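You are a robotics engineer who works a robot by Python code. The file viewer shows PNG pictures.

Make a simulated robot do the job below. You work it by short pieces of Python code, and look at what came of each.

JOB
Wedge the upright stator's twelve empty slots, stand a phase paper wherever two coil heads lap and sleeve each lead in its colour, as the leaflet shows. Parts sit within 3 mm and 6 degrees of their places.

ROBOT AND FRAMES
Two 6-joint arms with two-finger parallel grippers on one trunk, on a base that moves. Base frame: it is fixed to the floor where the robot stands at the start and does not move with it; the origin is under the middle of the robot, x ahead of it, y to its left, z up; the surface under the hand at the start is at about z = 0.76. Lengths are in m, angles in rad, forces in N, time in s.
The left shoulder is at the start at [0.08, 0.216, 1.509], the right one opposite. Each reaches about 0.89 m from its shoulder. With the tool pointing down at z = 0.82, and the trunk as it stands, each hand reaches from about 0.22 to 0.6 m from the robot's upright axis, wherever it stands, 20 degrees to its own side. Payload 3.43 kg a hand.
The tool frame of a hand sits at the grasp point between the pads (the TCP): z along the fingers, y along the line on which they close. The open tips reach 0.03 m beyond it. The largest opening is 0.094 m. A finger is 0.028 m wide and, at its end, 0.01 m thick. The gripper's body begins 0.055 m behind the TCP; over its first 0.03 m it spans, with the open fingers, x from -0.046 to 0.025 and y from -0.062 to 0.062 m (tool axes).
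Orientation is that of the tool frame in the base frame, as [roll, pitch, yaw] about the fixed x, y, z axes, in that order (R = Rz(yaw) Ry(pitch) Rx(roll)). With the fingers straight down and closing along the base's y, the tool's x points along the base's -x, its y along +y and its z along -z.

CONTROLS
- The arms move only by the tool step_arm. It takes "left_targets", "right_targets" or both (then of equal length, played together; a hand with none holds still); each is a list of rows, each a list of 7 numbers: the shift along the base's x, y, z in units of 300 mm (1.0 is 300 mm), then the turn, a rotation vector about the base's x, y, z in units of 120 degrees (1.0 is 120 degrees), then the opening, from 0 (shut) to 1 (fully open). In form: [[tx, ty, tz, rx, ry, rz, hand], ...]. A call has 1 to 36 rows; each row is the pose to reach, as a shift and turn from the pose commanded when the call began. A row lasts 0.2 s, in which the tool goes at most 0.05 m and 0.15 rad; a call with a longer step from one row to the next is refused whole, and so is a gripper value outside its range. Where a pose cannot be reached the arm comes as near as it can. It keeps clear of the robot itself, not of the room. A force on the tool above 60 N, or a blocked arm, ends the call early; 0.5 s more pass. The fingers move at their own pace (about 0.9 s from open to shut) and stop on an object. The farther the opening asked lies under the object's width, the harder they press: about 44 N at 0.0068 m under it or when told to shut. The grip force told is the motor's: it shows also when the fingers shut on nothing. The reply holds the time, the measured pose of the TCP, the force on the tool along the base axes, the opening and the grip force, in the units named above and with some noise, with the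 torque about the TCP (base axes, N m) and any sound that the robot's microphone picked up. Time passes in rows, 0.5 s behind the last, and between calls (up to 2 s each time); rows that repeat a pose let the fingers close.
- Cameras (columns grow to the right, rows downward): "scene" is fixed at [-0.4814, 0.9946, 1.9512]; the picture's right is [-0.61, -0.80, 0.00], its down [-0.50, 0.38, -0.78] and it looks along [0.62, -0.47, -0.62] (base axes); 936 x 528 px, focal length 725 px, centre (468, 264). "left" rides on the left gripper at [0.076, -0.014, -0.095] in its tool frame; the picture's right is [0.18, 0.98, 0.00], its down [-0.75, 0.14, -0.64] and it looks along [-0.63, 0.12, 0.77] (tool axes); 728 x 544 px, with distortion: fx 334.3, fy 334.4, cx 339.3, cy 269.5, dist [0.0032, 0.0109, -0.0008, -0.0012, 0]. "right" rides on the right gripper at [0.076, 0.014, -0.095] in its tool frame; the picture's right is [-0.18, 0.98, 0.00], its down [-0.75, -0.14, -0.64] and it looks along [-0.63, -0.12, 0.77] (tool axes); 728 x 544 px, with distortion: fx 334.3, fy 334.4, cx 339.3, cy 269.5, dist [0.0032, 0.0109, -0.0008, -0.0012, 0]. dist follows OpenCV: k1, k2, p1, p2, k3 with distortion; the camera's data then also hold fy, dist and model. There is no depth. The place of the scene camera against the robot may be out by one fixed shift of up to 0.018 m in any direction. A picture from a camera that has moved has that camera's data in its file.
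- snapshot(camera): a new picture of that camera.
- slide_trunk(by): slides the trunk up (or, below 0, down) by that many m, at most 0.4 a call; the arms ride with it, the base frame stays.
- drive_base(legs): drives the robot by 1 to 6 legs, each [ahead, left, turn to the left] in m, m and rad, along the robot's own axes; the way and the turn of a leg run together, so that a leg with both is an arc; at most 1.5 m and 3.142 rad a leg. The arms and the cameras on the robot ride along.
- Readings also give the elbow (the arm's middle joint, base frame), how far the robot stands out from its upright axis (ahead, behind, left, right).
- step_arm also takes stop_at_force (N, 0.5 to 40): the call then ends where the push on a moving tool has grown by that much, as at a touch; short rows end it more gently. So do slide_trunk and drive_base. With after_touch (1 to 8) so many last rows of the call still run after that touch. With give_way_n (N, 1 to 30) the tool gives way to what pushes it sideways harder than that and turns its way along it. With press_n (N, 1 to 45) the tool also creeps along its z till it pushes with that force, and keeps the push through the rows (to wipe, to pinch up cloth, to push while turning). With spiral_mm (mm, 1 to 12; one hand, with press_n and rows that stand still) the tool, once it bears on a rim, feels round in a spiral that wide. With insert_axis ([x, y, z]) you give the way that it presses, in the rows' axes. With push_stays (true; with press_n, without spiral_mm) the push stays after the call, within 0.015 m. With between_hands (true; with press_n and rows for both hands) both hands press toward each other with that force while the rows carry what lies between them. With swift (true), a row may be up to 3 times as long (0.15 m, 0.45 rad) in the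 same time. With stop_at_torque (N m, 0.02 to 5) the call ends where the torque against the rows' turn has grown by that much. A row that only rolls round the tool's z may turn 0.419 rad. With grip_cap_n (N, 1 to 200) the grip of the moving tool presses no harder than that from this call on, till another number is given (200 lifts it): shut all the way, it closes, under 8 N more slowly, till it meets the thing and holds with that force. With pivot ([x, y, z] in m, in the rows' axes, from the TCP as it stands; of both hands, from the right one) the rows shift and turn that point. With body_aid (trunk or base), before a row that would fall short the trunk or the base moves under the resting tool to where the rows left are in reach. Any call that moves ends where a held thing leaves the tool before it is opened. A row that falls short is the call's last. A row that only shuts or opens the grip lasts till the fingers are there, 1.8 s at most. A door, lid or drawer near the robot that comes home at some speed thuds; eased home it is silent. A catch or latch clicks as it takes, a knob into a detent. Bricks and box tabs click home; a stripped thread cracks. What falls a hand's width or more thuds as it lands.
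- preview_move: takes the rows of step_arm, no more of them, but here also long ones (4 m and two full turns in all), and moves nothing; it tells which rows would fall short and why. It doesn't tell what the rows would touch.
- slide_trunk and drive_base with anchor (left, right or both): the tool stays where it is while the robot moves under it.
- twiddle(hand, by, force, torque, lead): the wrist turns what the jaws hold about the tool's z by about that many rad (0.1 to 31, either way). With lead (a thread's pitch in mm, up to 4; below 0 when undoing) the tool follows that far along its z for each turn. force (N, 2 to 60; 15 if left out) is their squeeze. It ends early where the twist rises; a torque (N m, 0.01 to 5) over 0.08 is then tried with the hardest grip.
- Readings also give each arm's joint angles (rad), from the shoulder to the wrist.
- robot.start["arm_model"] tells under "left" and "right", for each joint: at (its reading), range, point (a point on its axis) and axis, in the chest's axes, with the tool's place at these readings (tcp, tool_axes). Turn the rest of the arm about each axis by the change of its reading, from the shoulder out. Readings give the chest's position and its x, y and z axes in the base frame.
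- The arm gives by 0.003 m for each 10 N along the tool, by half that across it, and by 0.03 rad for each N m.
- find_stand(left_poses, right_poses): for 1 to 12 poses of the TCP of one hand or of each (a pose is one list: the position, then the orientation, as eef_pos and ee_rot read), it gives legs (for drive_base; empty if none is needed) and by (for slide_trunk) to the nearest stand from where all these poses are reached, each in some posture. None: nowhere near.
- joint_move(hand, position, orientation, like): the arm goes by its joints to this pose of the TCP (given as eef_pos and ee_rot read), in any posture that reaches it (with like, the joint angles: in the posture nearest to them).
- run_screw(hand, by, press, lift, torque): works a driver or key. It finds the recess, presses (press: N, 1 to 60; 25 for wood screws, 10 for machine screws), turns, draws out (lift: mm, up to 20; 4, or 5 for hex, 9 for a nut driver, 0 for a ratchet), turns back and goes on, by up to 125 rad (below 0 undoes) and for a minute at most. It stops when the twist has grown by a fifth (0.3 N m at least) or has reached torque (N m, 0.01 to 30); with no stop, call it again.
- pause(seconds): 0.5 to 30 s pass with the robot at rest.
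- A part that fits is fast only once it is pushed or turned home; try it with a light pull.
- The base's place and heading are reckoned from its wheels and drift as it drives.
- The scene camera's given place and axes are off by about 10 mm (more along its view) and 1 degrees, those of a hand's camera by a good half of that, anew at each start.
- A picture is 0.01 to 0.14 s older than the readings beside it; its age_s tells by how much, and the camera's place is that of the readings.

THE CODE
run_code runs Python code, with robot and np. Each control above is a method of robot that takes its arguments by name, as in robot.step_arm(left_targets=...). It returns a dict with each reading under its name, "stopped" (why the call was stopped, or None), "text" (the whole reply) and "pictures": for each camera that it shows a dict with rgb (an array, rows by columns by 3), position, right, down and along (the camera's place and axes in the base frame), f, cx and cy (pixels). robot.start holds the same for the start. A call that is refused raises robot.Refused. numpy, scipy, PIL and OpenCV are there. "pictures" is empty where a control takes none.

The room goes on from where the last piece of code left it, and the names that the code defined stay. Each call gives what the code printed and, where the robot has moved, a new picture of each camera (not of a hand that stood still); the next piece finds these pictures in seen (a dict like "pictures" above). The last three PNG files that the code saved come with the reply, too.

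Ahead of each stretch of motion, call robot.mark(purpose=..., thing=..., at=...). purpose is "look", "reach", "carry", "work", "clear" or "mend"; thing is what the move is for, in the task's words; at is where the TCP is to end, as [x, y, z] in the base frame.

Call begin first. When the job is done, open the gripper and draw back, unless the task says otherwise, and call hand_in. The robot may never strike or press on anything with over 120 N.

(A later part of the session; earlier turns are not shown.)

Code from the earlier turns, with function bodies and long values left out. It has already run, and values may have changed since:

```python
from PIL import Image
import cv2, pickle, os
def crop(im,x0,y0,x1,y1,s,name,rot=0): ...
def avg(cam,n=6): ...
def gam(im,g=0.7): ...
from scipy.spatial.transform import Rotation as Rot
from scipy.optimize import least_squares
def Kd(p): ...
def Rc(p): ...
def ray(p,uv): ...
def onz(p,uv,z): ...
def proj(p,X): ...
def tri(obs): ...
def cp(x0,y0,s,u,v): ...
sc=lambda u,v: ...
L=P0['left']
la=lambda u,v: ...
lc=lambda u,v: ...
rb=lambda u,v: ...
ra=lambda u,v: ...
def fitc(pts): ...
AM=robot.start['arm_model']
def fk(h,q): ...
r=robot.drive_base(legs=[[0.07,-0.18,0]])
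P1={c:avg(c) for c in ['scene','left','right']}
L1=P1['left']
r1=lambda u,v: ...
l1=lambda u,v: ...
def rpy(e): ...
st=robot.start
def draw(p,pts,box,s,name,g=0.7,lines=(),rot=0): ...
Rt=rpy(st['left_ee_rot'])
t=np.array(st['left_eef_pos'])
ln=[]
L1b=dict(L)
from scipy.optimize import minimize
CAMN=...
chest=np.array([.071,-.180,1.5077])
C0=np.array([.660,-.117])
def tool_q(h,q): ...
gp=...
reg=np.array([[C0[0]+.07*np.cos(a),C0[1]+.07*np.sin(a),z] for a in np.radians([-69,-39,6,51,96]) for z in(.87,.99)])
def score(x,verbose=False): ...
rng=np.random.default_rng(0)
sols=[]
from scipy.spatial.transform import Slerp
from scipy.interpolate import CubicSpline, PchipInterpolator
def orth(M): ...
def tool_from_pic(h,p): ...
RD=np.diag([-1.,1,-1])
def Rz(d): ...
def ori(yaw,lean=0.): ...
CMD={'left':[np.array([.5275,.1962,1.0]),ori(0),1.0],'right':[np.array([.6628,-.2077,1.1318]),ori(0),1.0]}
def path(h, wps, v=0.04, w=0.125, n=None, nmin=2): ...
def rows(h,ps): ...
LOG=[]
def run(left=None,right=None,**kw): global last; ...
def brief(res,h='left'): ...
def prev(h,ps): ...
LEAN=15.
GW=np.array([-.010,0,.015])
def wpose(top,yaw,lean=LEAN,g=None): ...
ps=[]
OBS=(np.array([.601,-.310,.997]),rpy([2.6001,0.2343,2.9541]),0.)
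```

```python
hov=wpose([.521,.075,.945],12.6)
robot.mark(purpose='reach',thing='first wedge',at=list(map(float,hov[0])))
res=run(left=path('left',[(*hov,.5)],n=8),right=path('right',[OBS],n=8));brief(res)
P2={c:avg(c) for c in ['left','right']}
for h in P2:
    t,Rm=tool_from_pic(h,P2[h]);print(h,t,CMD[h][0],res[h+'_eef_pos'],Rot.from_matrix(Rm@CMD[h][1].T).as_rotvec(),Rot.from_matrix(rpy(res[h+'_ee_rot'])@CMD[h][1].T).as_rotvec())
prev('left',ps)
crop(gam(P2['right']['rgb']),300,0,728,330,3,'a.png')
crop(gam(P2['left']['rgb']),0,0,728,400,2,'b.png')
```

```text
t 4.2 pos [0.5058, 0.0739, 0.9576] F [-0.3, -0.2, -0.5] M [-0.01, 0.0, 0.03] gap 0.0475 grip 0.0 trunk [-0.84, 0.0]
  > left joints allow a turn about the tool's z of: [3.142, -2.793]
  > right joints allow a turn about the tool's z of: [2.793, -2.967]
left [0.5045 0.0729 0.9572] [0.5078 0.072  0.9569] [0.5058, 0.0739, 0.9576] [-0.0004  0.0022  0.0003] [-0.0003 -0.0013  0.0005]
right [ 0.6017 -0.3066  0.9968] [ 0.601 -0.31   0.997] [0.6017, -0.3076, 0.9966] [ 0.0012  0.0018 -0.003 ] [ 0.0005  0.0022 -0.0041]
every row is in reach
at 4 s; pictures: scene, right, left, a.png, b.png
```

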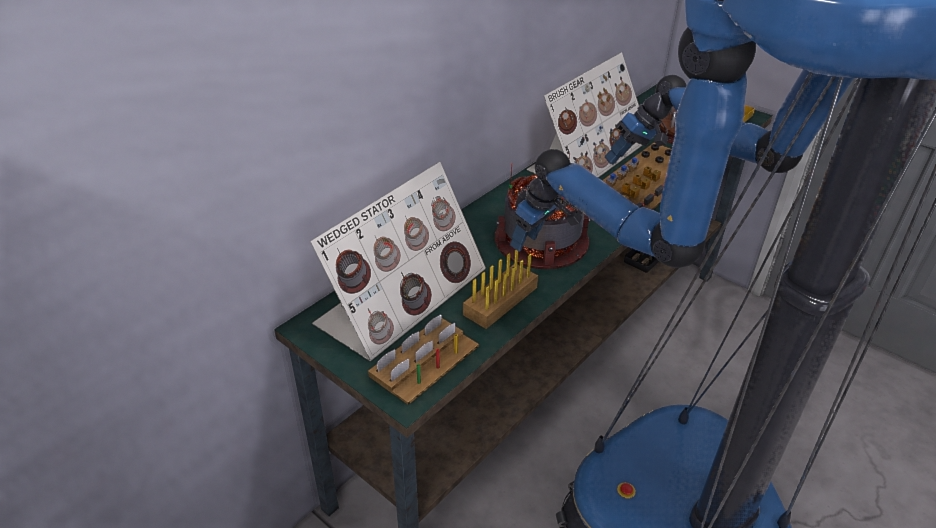

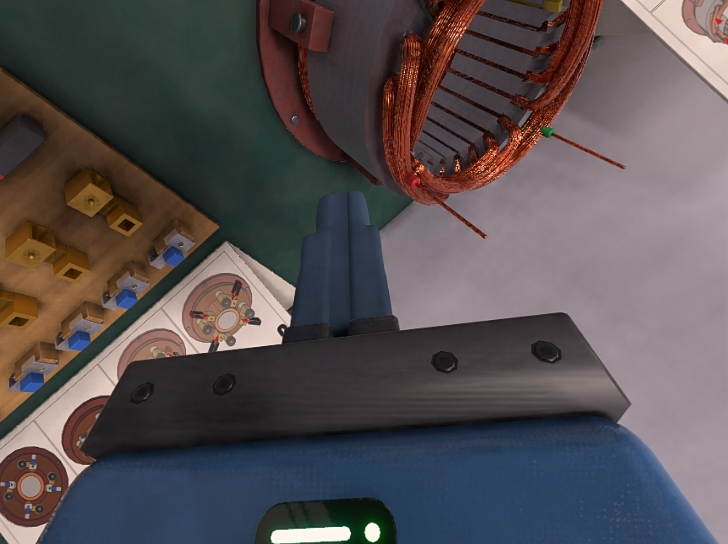

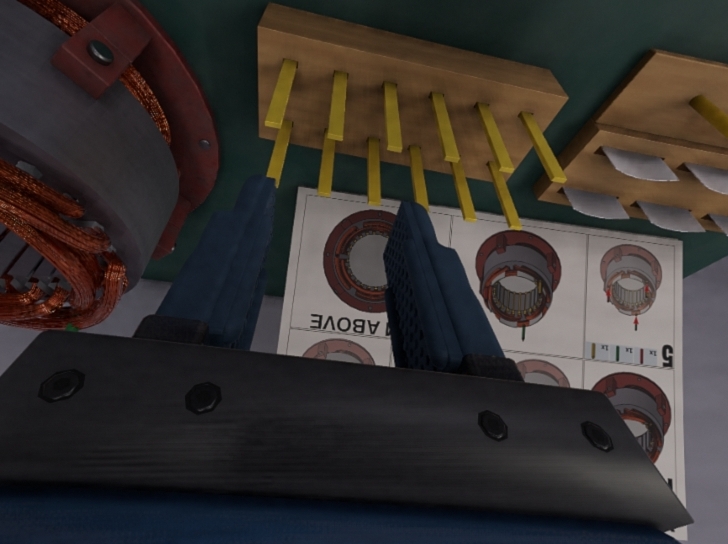

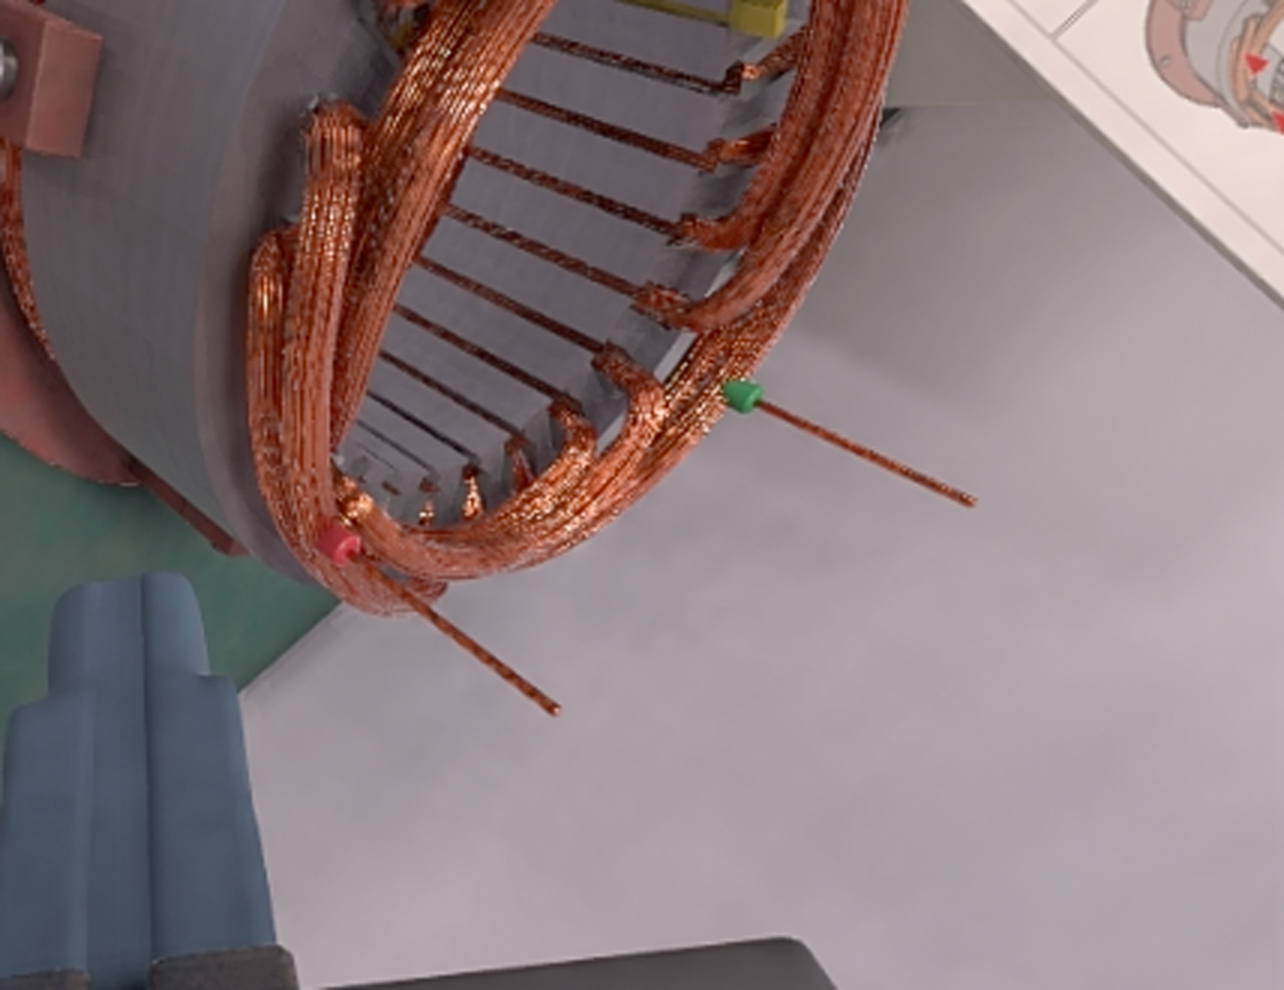

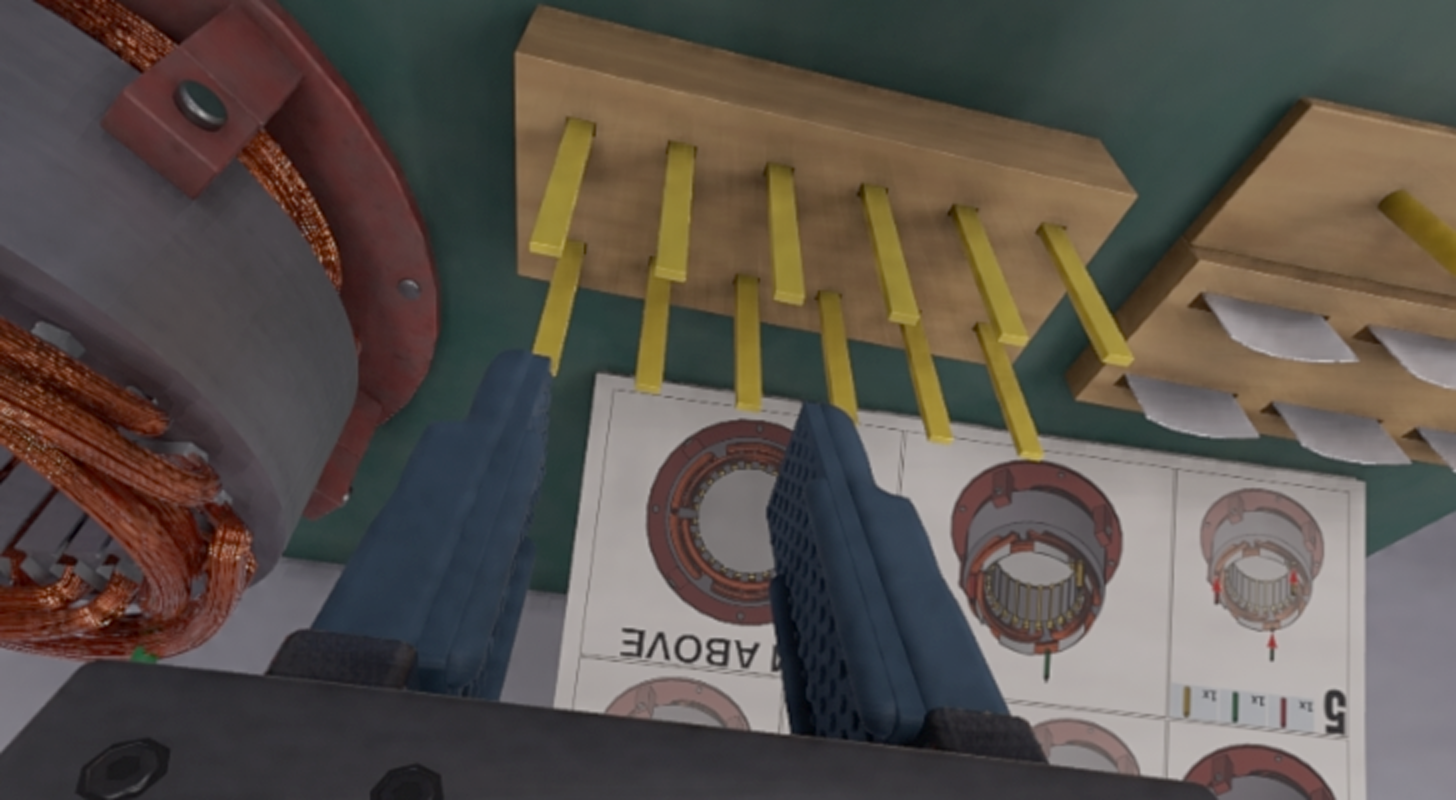

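```python
L2=P2['left'];R2=P2['right']
def tiles(items,name,g=0.6,s=12,hw=22):
    # items: (pic,(u,v)) ; grid ticks each 5 px, labelled with pixel coordinates
    out=[]
    for p,(u,v),*mk in items:
        u=int(round(u));v=int(round(v));x0,y0=u-hw,v-hw
        im=cv2.copyMakeBorder(p['rgb'],60,60,60,60,cv2.BORDER_CONSTANT)[y0+60:y0+60+2*hw,x0+60:x0+60+2*hw]
        c=cv2.resize(gam(im,g),None,fx=s,fy=s,interpolation=cv2.INTER_CUBIC)
        for k in range(2*hw):
            if (x0+k)%5==0:
                x=int((k+.5)*s);cv2.line(c,(x,0),(x,8),(255,255,255),1)
                if (x0+k)%10==0: cv2.putText(c,str(x0+k),(x-14,22),0,.45,(255,255,255),1)
            if (y0+k)%5==0:
                y=int((k+.5)*s);cv2.line(c,(0,y),(8,y),(255,255,255),1)
                if (y0+k)%10==0: cv2.putText(c,str(y0+k),(10,y+5),0,.45,(255,255,255),1)
        f=lambda uv:tuple((((np.array(uv)-[x0,y0]+.5)*s-.5)*16).round().astype(int))
        for m in mk:
            for ln in m:
                ln=np.atleast_2d(ln)
                if len(ln)==1: cv2.circle(c,f(ln[0]),32,(0,255,255),-1,cv2.LINE_AA,4)
                for a,b in zip(ln[:-1],ln[1:]): cv2.line(c,f(a),f(b),(0,255,255),1,cv2.LINE_AA,4)
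        out.append(cv2.copyMakeBorder(c,2,2,2,2,cv2.BORDER_CONSTANT))
    nc=min(3,len(out))
    while len(out)%nc: out.append(out[0]*0)
    Image.fromarray(np.vstack([np.hstack(out[i:i+nc]) for i in range(0,len(out),nc)])).save(name)
tiles([(L,(205,180)),(L,(208,220)),(L,(458,222)),(L,(440,258)),(L2,(266,188)),(L2,(408,212)),(L2,(388,250)),(L1,(205,180)),(L1,(458,222))],'a.png',0.5,10)
```

```text
at 4 s; pictures: a.png
```

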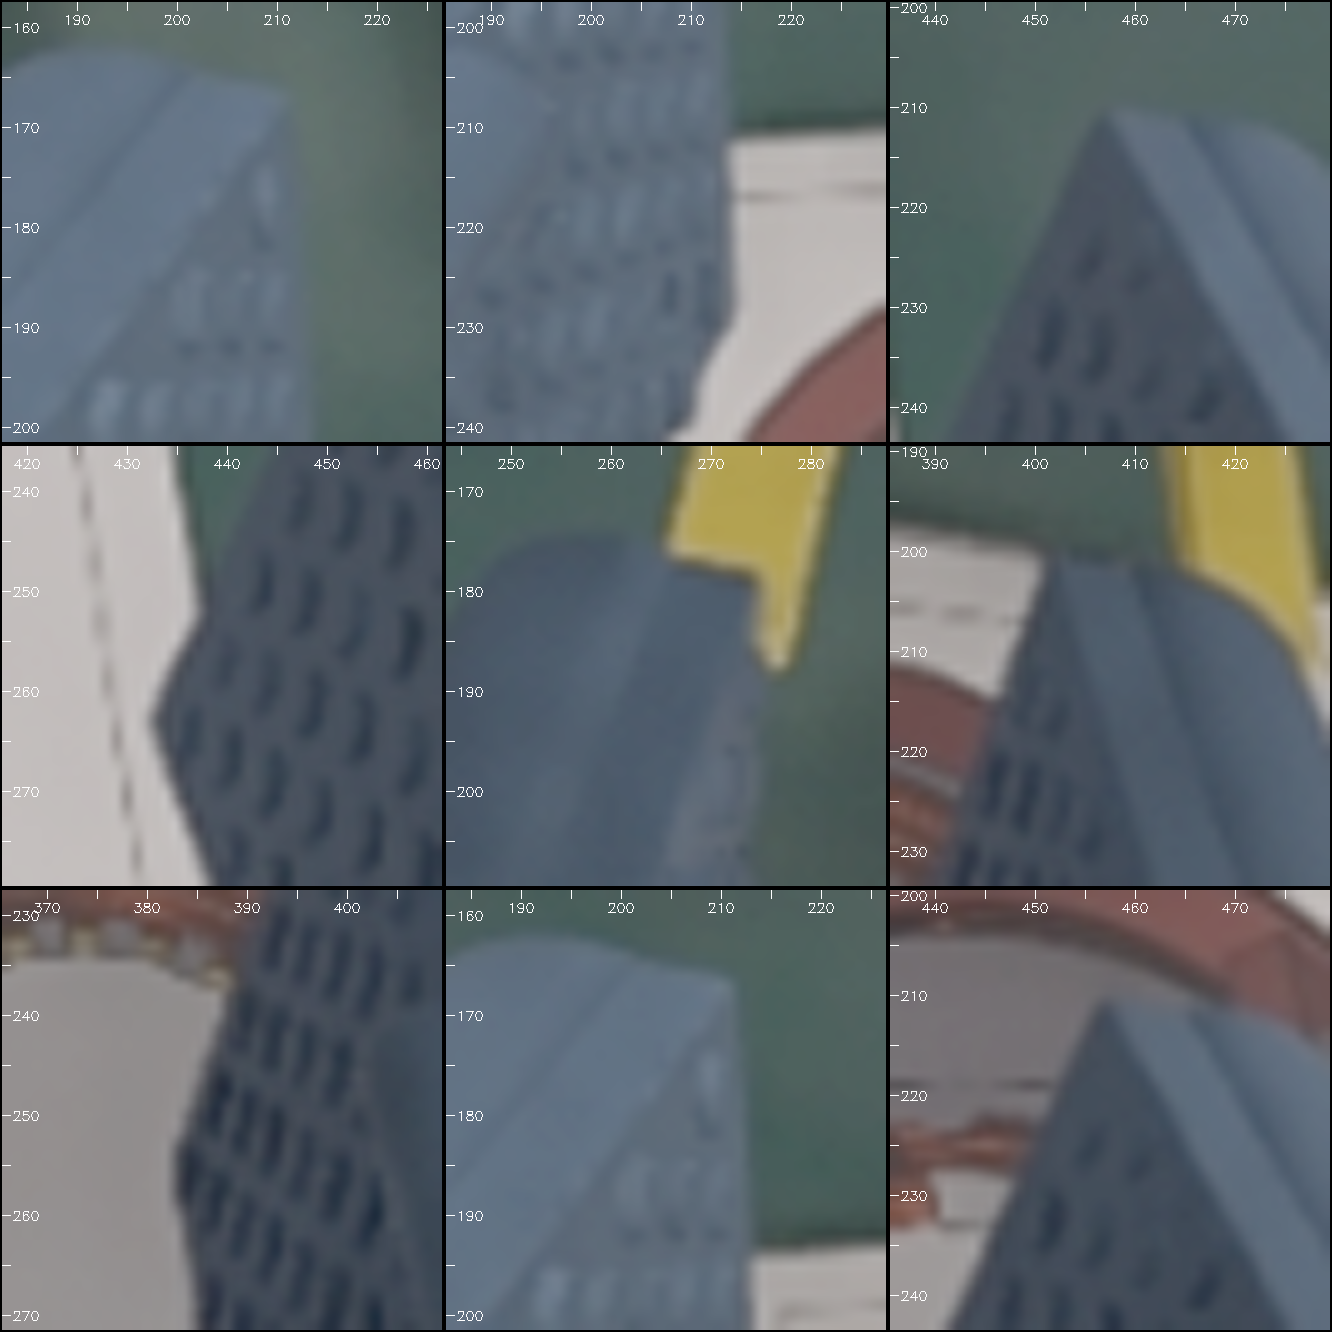

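```python
import scipy.sparse as sp
def pj(Xc):
    x=Xc[...,0]/Xc[...,2];y=Xc[...,1]/Xc[...,2];r2=x*x+y*y
    k1,k2,p1,p2=0.0032,0.0109,-0.0008,-0.0012
    g=1+k1*r2+k2*r2*r2
    return np.stack([334.3*(x*g+2*p1*x*y+p2*(r2+2*x*x))+339.3,334.4*(y*g+p1*(r2+2*y*y)+2*p2*x*y)+269.5],-1)
FING={'left':[((.014,-.04695,.03),(211.5,166.7)),((-.014,-.04695,.03),(214.6,229.0)),((.014,.04695,.03),(457.3,209.8)),((-.014,.04695,.03),(432.6,262.8)),
 ((.014,-.0236,.03),(274.7,178.0)),((.014,.0236,.03),(401.2,199.9)),((-.014,.0236,.03),(382.6,254.5))]}
def he(h,x): return CAMN[h][0]+x[:3]/1000,Rot.from_rotvec(x[3:6]/1000).as_matrix()@CAMN[h][1]
def ff(x):
    c,Rm=he('left',x);X=np.array([a for a,b in FING['left']]);return np.r_[((pj((X-c)@Rm)-np.array([b for a,b in FING['left']]))/.4).ravel(),x[:3]/8,x[3:]/8]
s=least_squares(ff,np.zeros(6));print(s.x,s.fun*.4)
def gmask(p,h):
    im=p['rgb'].astype(int);m=np.ones(im.shape[:2],np.uint8)
    poly=[(0,295),(90,300),(520,345),(640,365),(728,540),(0,544)] if h=='left' else [(0,544),(70,400),(110,345),(600,280),(640,320),(728,544)]
    cv2.fillPoly(m,[np.array(poly)],0)
    blue=((im[...,2]>im[...,0]*1.3)&(im[...,2]>im[...,1]*1.1)).astype(np.uint8);blue[:150]=0
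    m[cv2.dilate(cv2.morphologyEx(blue,cv2.MORPH_OPEN,np.ones((5,5))),np.ones((13,13)))>0]=0
    return m
def campic(p,h,x,dv=None):
    t,Rm=tool_from_pic(h,p)
    if dv is not None: t=t+dv[:3]/1000;Rm=Rot.from_rotvec(dv[3:]/1000).as_matrix()@Rm
    c,Rcm=he(h,x);q=dict(p);Rw=Rm@Rcm;q['position']=t+Rm@c;q['right'],q['down'],q['along']=Rw.T;q['tool']=(t,Rm);return q
XL=s.x.copy()
def plane_match(pa,pb,ma,mb,o,e1,e2,size,res_=0.0006,win=21,n=150):
    # rectify both pictures to a plane, track corners there, return pixel pairs
    a,b=np.meshgrid(np.arange(0,size[0],res_),np.arange(0,size[1],res_))
    X=o+a[...,None]*e1+b[...,None]*e2
    def rect(p,m):
        uv=pj((X-p['position'])@Rc(p)).astype(np.float32)
        g=cv2.remap(cv2.cvtColor(p['rgb'],cv2.COLOR_RGB2GRAY).astype(np.float32),uv[...,0],uv[...,1],cv2.INTER_CUBIC)
        mm=cv2.remap(m,uv[...,0],uv[...,1],cv2.INTER_NEAREST)
        g=cv2.GaussianBlur(g,(0,0),1.2)/(cv2.GaussianBlur(g,(0,0),10)+1)
        return np.clip(g*128,0,255).astype(np.uint8),cv2.erode(mm,np.ones((win+6,win+6)))
    ga,mma=rect(pa,ma);gb,mmb=rect(pb,mb)
    f=cv2.goodFeaturesToTrack(ga,n,.03,12,mask=mma&mmb,blockSize=9)
    if f is None: return []
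    g,ok,_=cv2.calcOpticalFlowPyrLK(ga,gb,f,None,winSize=(win,win),maxLevel=2)
    f2,ok2,_=cv2.calcOpticalFlowPyrLK(gb,ga,g,None,winSize=(win,win),maxLevel=2)
    k=(ok[:,0]>0)&(ok2[:,0]>0)&(np.linalg.norm(f2-f,axis=2)[:,0]<.3)
    f=f[k,0];g=g[k,0]
    if len(f)>8:
        H,inl=cv2.findHomography(f,g,cv2.RANSAC,1.0);f=f[inl[:,0]>0];g=g[inl[:,0]>0]
    w=lambda p,q:pj((o+q[:,:1]*res_*e1+q[:,1:]*res_*e2-p['position'])@Rc(p))
    return list(zip(w(pa,f),w(pb,g)))
cL,cL1,cL2=[campic(p,'left',XL) for p in(L,L1,L2)]
l2=lambda u,v:cp(0,0,2,u,v)
A=tri([(cL1,(622,167)),(cL2,l2(1364,479))]);B=tri([(cL1,(647,288)),(cL2,l2(1345,672))]);Cc=tri([(cL1,(287.5,246)),(cL2,l2(742,520))]);D=tri([(cL1,(364,307)),(cL2,l2(790,660))])
print(A,B,Cc,D)
for u,v in zip([(1189,228),(965,238),(742,243),(522,253),(301,258),(73,262)],[(1117,361),(1013,341),(904,319),(789,299),(670,275),(546,250)]): print(tri([(cL1,l1(*u)),(cL2,l2(*v))]))
```

```text
[ -2.9905   4.2319  11.0055   6.5634 -24.4505   3.644 ] [-0.8788 -0.5161  0.8247  1.0332  0.8183 -0.5729 -0.4682  0.3617  1.6248 -0.3065 -0.7288 -0.629  -1.3605  0.9048 -0.1495  0.2116  0.5503  0.3282 -1.2225
  0.1822]
(array([0.5441, 0.4852, 0.765 ]), [array([ 0.1001, -0.0938]), array([-0.1291,  0.0486])]) (array([0.6144, 0.5167, 0.8494]), [array([ 6.7551, -7.4066]), array([-8.2669,  4.0567])]) (array([0.664 , 0.1693, 0.8176]), [array([-0.7747,  1.0891]), array([ 0.9474, -0.9146])]) (array([0.7286, 0.2499, 0.8426]), [array([-11.4162,  10.8771]), array([12.2026, -7.7709])])
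(array([0.4909, 0.1987, 0.8652]), [array([-0.2837,  0.5962]), array([ 0.6012, -0.3849])])
(array([0.4977, 0.1676, 0.8654]), [array([-0.0694,  0.1594]), array([ 0.1499, -0.1134])])
(array([0.5043, 0.1363, 0.8654]), [array([-0.0762,  0.1801]), array([ 0.1602, -0.1405])])
(array([0.5117, 0.1051, 0.8653]), [array([-0.1973,  0.4393]), array([ 0.3787, -0.3742])])
(array([0.5186, 0.0737, 0.8649]), [array([-0.2359,  0.4614]), array([ 0.3978, -0.4284])])
(array([0.5252, 0.0422, 0.8655]), [array([-0.0416,  0.0671]), array([ 0.0603, -0.0678])])
at 4 s; pictures: none, as the robot has not moved
```

```python
eu=np.array([np.cos(np.radians(12.5)),np.sin(np.radians(12.5)),0]);ev=np.array([-eu[1],eu[0],0]);ez=np.array([0,0,1.])
o=np.array([0.5441,0.4852,0.765])
mL,mL1,mL2=[gmask(p,'left') for p in(L,L1,L2)]
for a in(40,45,50,55,60):
    e2=eu*np.cos(np.radians(a))+ez*np.sin(np.radians(a))
    print(a,[len(plane_match(pa,pb,ma,mb,o+.01*ev,-ev,e2,(.42,.25))) for pa,pb,ma,mb in[(cL1,cL2,mL1,mL2),(cL,cL1,mL,mL1),(cL,cL2,mL,mL2)]])
```

```text
40 [29, 13, 7]
45 [40, 18, 10]
50 [41, 20, 21]
55 [47, 30, 42]
60 [45, 30, 52]
at 4 s; pictures: none, as the robot has not moved
```

```python
def BA(h,views,tracks,x0,vsig=None,fing=None,sig=.3,extra=None):
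    # views: raw pics; tracks: list of [(view,uv),..]
    nv=len(views);tools=[tool_from_pic(h,p) for p in views]
    cv=[campic(p,h,x0) for p in views]
    X0=np.array([tri([(cv[i],uv) for i,uv in t])[0] for t in tracks])
    ii=np.array([i for t in tracks for i,uv in t]);jj=np.array([j for j,t in enumerate(tracks) for _ in t]);UV=np.array([uv for t in tracks for i,uv in t],float)
    vs=np.array(vsig if vsig is not None else [[.8,.8,.8,1.5,1.5,1.5]]*nv,float)
    FX=np.array([a for a,b in fing]);FU=np.array([b for a,b in fing])
    def f(z):
        x=z[:6];g=z[6:9];dv=z[9:9+6*nv].reshape(nv,6);X=X0+z[9+6*nv:].reshape(-1,3)/1000
        c,Rcm=he(h,x);Rt=Rot.from_rotvec(dv[:,3:]/1000).as_matrix()@np.array([t[1] for t in tools]);tt=np.array([t[0] for t in tools])+dv[:,:3]/1000
        cc=tt+Rt@c;RR=Rt@Rcm
        e=(pj(np.einsum('ni,nij->nj',X[jj]-cc[ii],RR[ii]))-UV)/sig
        e=e/(1+(e**2).sum(1,keepdims=True)/4)**.25
        F=FX+np.c_[np.sign(FX[:,0])*g[0],np.sign(FX[:,1])*g[1],np.ones(len(FX))*g[2]]/1000
        return np.r_[e.ravel(),((pj((F-c)@Rcm)-FU)/.5).ravel(),x[:3]/8,x[3:]/10,g/[.7,.5,.7],(dv/vs).ravel()]
    z=np.r_[x0,np.zeros(3+6*nv+3*len(tracks))];nb=9+6*nv
    for it in range(25):
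        r0=f(z);J=np.zeros((len(r0),len(z)))
        for k in range(nb):
            d=z.copy();d[k]+=1e-3;J[:,k]=(f(d)-r0)/1e-3
        for k in range(3):
            d=z.copy();d[nb+k::3]+=1e-3;dd=((f(d)-r0)/1e-3)[:2*len(ii)]
            J[np.arange(2*len(ii)),nb+3*np.repeat(jj,2)+k]=dd
        H=J.T@J+1e-6*np.eye(len(z));st_=np.linalg.solve(H,-J.T@r0);z=z+st_
        if np.abs(st_[:nb]).max()<5e-3: break
    r0=f(z);sd=np.sqrt(np.diag(np.linalg.inv(H))[:9])
    print('x',z[:9].round(2),'sd',sd.round(2),'rms',np.sqrt(np.mean(r0[:2*len(ii)]**2))*sig,'\nfing',(r0[2*len(ii):2*len(ii)+2*len(FX)]*.5).round(1),'\n',z[9:nb].reshape(nv,6).round(1))
    return z[:6],z[9:nb].reshape(nv,6),X0+z[nb:].reshape(-1,3)/1000,z[6:9]
a=58;e2=eu*np.cos(np.radians(a))+ez*np.sin(np.radians(a));LEAF=(o+.01*ev,-ev,e2,(.42,.25))
VW=[L,L1,L2];CV=[cL,cL1,cL2];MK=[mL,mL1,mL2];TR=[]
for i,j in[(1,2),(0,1),(0,2)]:
    TR+=[[(i,a),(j,b)] for a,b in plane_match(CV[i],CV[j],MK[i],MK[j],*LEAF)]
nl=len(TR)
for u,v in zip([(1189,228),(965,238),(742,243),(522,253),(301,258),(73,262)],[(1117,361),(1013,341),(904,319),(789,299),(670,275),(546,250)]): TR.append([(1,l1(*u)),(2,l2(*v))])
TR[nl].append((0,lc(266,387)))
TR+=[[(0,lc(640,142)),(1,l1(1288,57)),(2,l2(1137,195))],[(0,lc(750,96)),(1,l1(1273,42)),(2,l2(1101,140))],[(1,l1(146,87)),(2,l2(515,52))],[(0,lc(815,600)),(1,l1(1275,485)),(2,l2(1012,362))],[(1,l1(322,513)),(2,l2(517,273))],
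 [(0,la(59,132)),(2,l2(1307,97))],[(0,lc(438,688)),(1,l1(1191,516)),(2,l2(1031,456))],[(0,lc(208,692)),(1,l1(994,522)),(2,l2(940,438))]]
XL,DV,XX,G=BA('left',VW,TR,XL,[[3,3,.8,1.5,1.5,4]]+[[.8,.8,.8,1.5,1.5,1.5]]*2,FING['left'])
print(XX[nl:])
```

```text
x [-5.57  3.18  6.25  1.97  8.38 -0.76 -0.33  0.95 -0.11] sd [0.83 0.5  1.09 2.93 6.16 2.26 0.12 0.23 0.69] rms 0.09067660758443458 
fing [-0.5 -0.1  0.1 -0.  -0.2  0.  -0.  -0.3  0.6 -0.1 -0.   0.1  0.   0.3] 
 [[ 0.8 -0.2 -0.6  0.8  1.4 -1.5]
 [ 0.3 -0.1  0.7 -0.1  0.1  0.2]
 [-0.3  0.1 -0.2 -0.4 -1.3  0.1]]
[[0.4868 0.199  0.8659]
 [0.4939 0.1675 0.8665]
 [0.5006 0.1359 0.8665]
 [0.5081 0.1045 0.8666]
 [0.5151 0.073  0.8661]
 [0.5219 0.0415 0.8665]
 [0.4676 0.2153 0.7962]
 [0.4673 0.2155 0.7578]
 [0.5107 0.0181 0.7972]
 [0.538  0.2308 0.797 ]
 [0.5818 0.033  0.7968]
 [0.4315 0.264  0.7602]
 [0.5265 0.2079 0.8658]
 [0.5334 0.1761 0.8654]]
at 4 s; pictures: none, as the robot has not moved
```

```python
CMD['left'][0]=np.array([.5047,.0731,.9572])
W_near=XX[nl:nl+6].copy()
top=W_near[5].copy()
g=wpose(top,12.5);h_=wpose(top+[0,0,.03],12.5)
robot.mark(purpose='reach',thing='first wedge',at=list(map(float,g[0])))
res=run(left=path('left',[(*h_,.2),(*g,.2)],v=.02));brief(res)
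def shot(h='left',n=5):
    p=avg(h,n);p['h']=h;p['cmd']=(CMD[h][0].copy(),CMD[h][1].copy());p['read']=(np.array(last[h+'_eef_pos']),rpy(last[h+'_ee_rot']));p['gap']=last[h+'_finger_gap'];LOG.append(p)
    t,Rm=tool_from_pic(h,p)
    print('pic-cmd',((t-CMD[h][0])*1000).round(1),(Rot.from_matrix(Rm@CMD[h][1].T).as_rotvec()*1000).round(1),'read-cmd',((p['read'][0]-CMD[h][0])*1000).round(1),(Rot.from_matrix(p['read'][1]@CMD[h][1].T).as_rotvec()*1000).round(1))
    return p
L3=shot();cL3=campic(L3,'left',XL)
def wedge_lines(top,yaw,ln=.105,w=.008,t=.003):
    Rm=Rz(yaw);c=[np.array(top)+Rm@[a*t/2,b*w/2,0] for a,b in[(-1,-1),(-1,1),(1,1),(1,-1),(-1,-1)]]
    return [c]+[[x,x-[0,0,ln]] for x in c[:2]]
draw(L3,[],(250,90,430,300),6,'a.png',0.6,[proj(cL3,l) for l in wedge_lines(top,12.5,.069)])
```

```text
t 5.9 pos [0.5105, 0.0367, 0.878] F [0.7, -0.2, 0.2] M [0.02, 0.0, 0.02] gap 0.0185 grip 0.0 trunk [-0.84, 0.0]
  > left joints allow a turn about the tool's z of: [3.142, -2.618]
pic-cmd [ 2.3 -0.3  0. ] [-0.3  0.4  1.8] read-cmd [ 1.8 -1.8 -0.4] [-0.7  0.7  2.3]
at 6 s; pictures: scene, left, a.png
```

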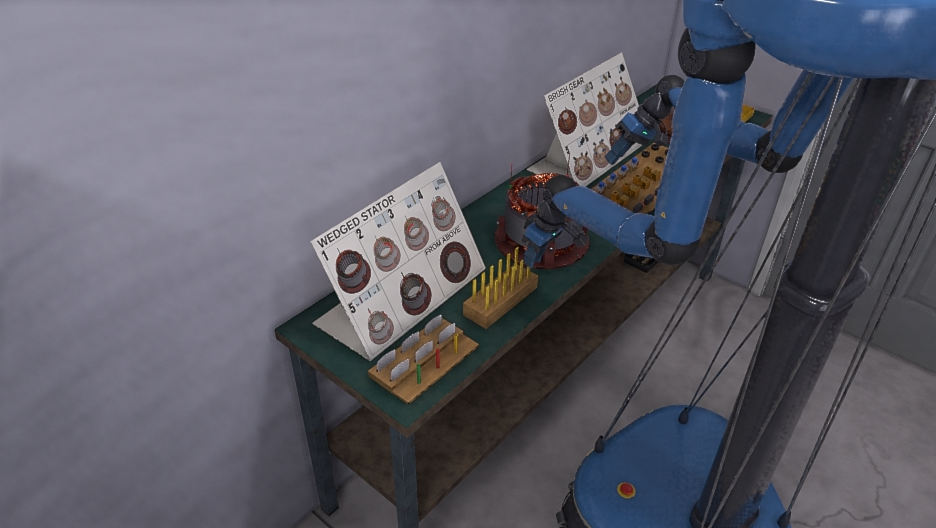

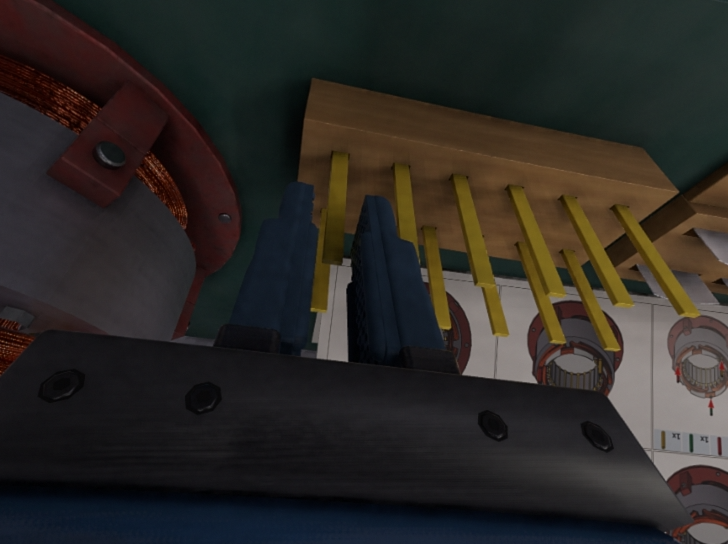

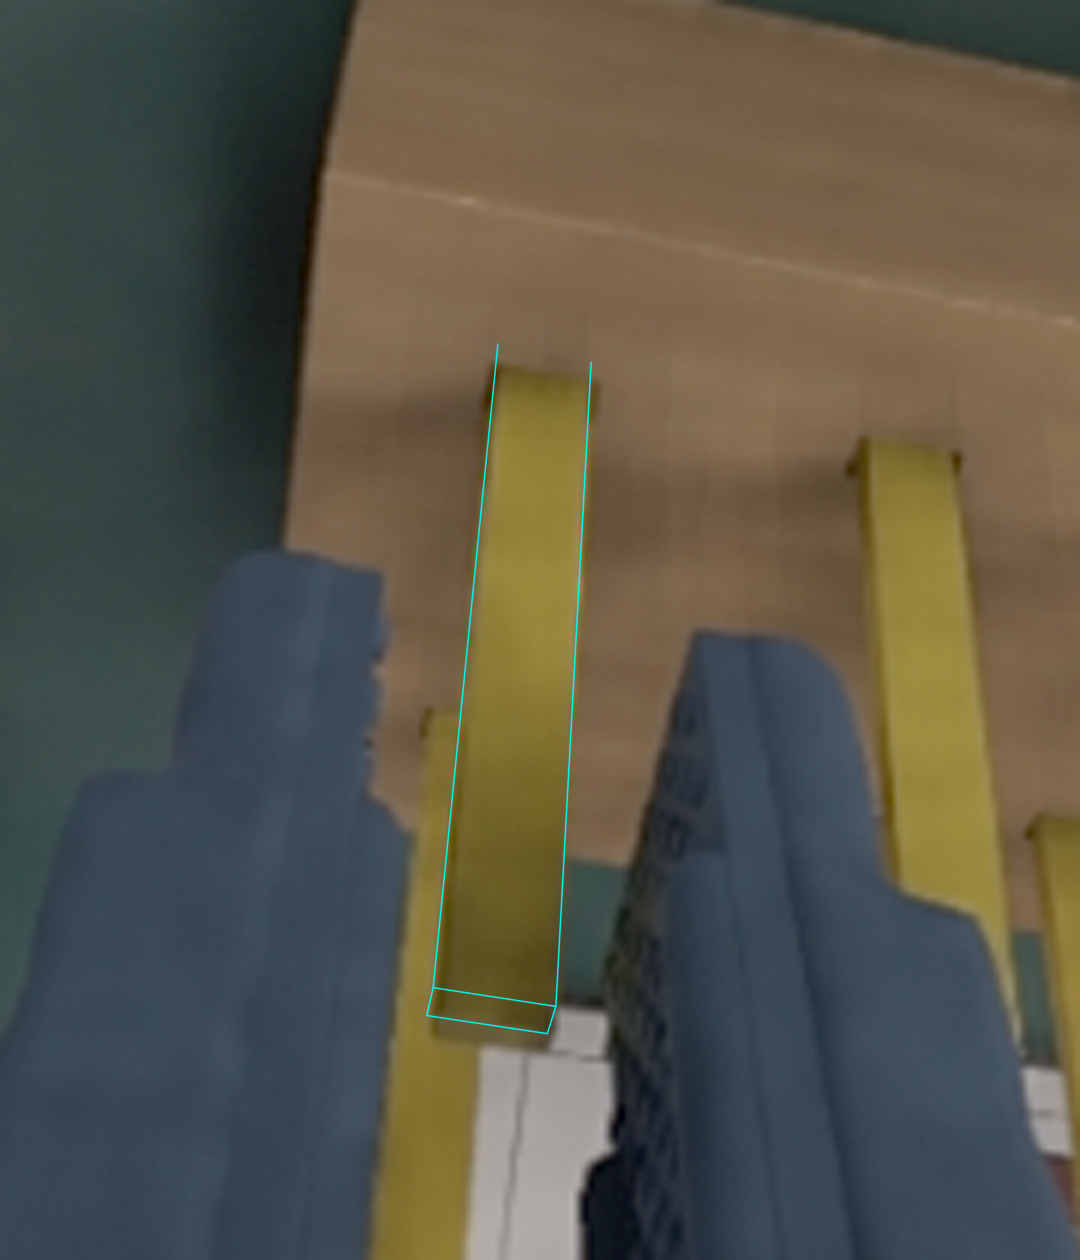

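```python
res=run(left=[(CMD['left'][0],CMD['left'][1],0.)]);brief(res)
L4=shot();cL4=campic(L4,'left',XL)
draw(L4,[],(250,90,430,300),6,'a.png',0.6)
```

```text
t 7.0 pos [0.5105, 0.0369, 0.8777] F [0.0, 0.8, -0.3] M [0.02, 0.02, 0.07] gap 0.0066 grip 43.7 trunk [-0.84, 0.0]
  > left joints allow a turn about the tool's z of: [3.142, -2.618]
pic-cmd [ 2.3 -0.2 -0.3] [0.9 1.1 2.1] read-cmd [ 1.8 -1.6 -0.7] [0.4 0.9 2.6]
at 7 s; pictures: scene, left, a.png
```

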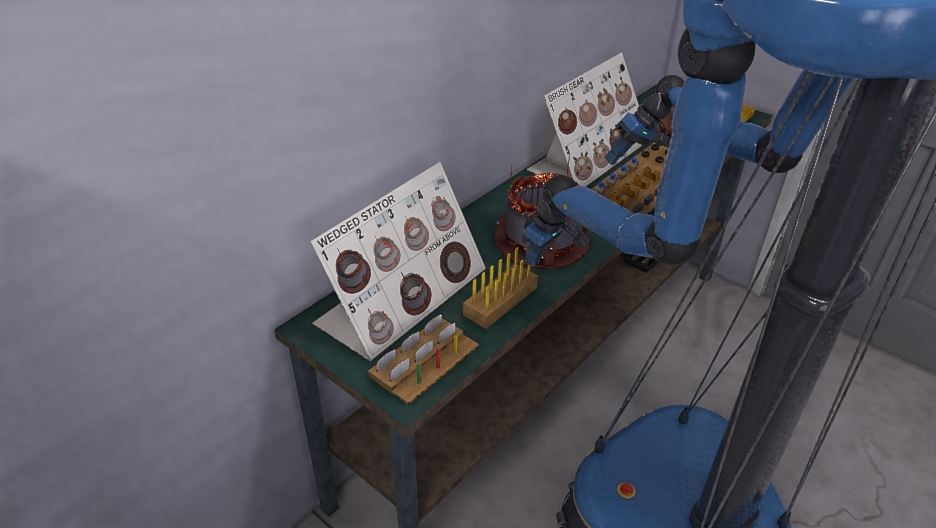

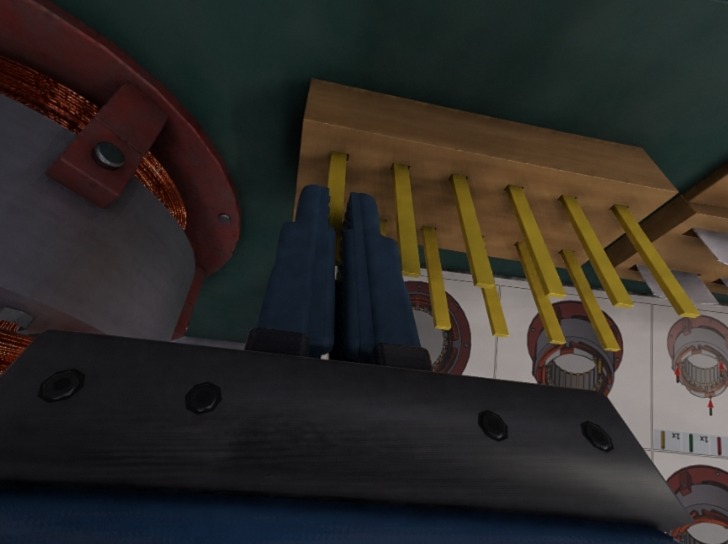

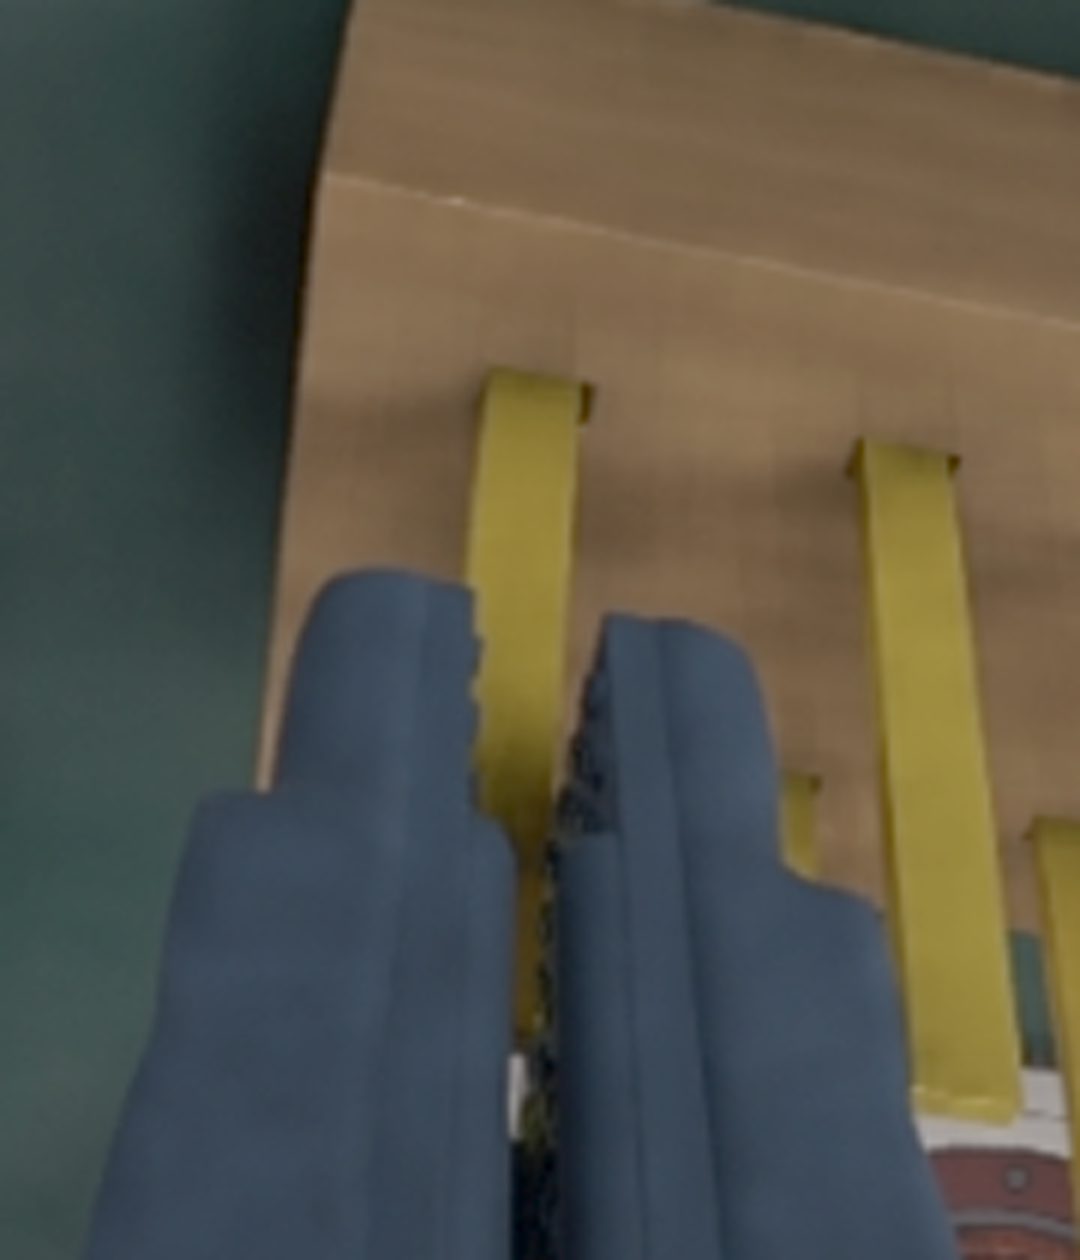

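```python
t0=top.copy()
wp=[(*wpose(t0+[0,0,.05],12.5),0.),(*wpose(t0+[.010,-.014,.115],12.5),0.),(*wpose(t0+[.055,-.06,.165],11),0.),(*wpose([.675,-.095,1.03],8),0.)]
robot.mark(purpose='carry',thing='first wedge',at=list(map(float,wp[-1][0])))
res=run(left=path('left',wp,v=.03));brief(res)
L5=shot();R5=avg('right');cL5=campic(L5,'left',XL)
crop(gam(L5['rgb']),130,0,560,330,3.5,'a.png')
crop(gam(R5['rgb']),380,0,728,300,4,'b.png')
```

```text
t 9.9 pos [0.6631, -0.0966, 1.0438] F [-0.4, 0.4, -0.9] M [0.04, 0.0, -0.01] gap 0.0066 grip 44.4 trunk [-0.84, 0.0]
  > left joints allow a turn about the tool's z of: [3.316, -2.443]
pic-cmd [ 0.7 -0.3  2.5] [-1.3  3.3  1.5] read-cmd [1.5 0.3 1.9] [-3.2  4.4  3.3]
at 10 s; pictures: scene, left, a.png, b.png
```

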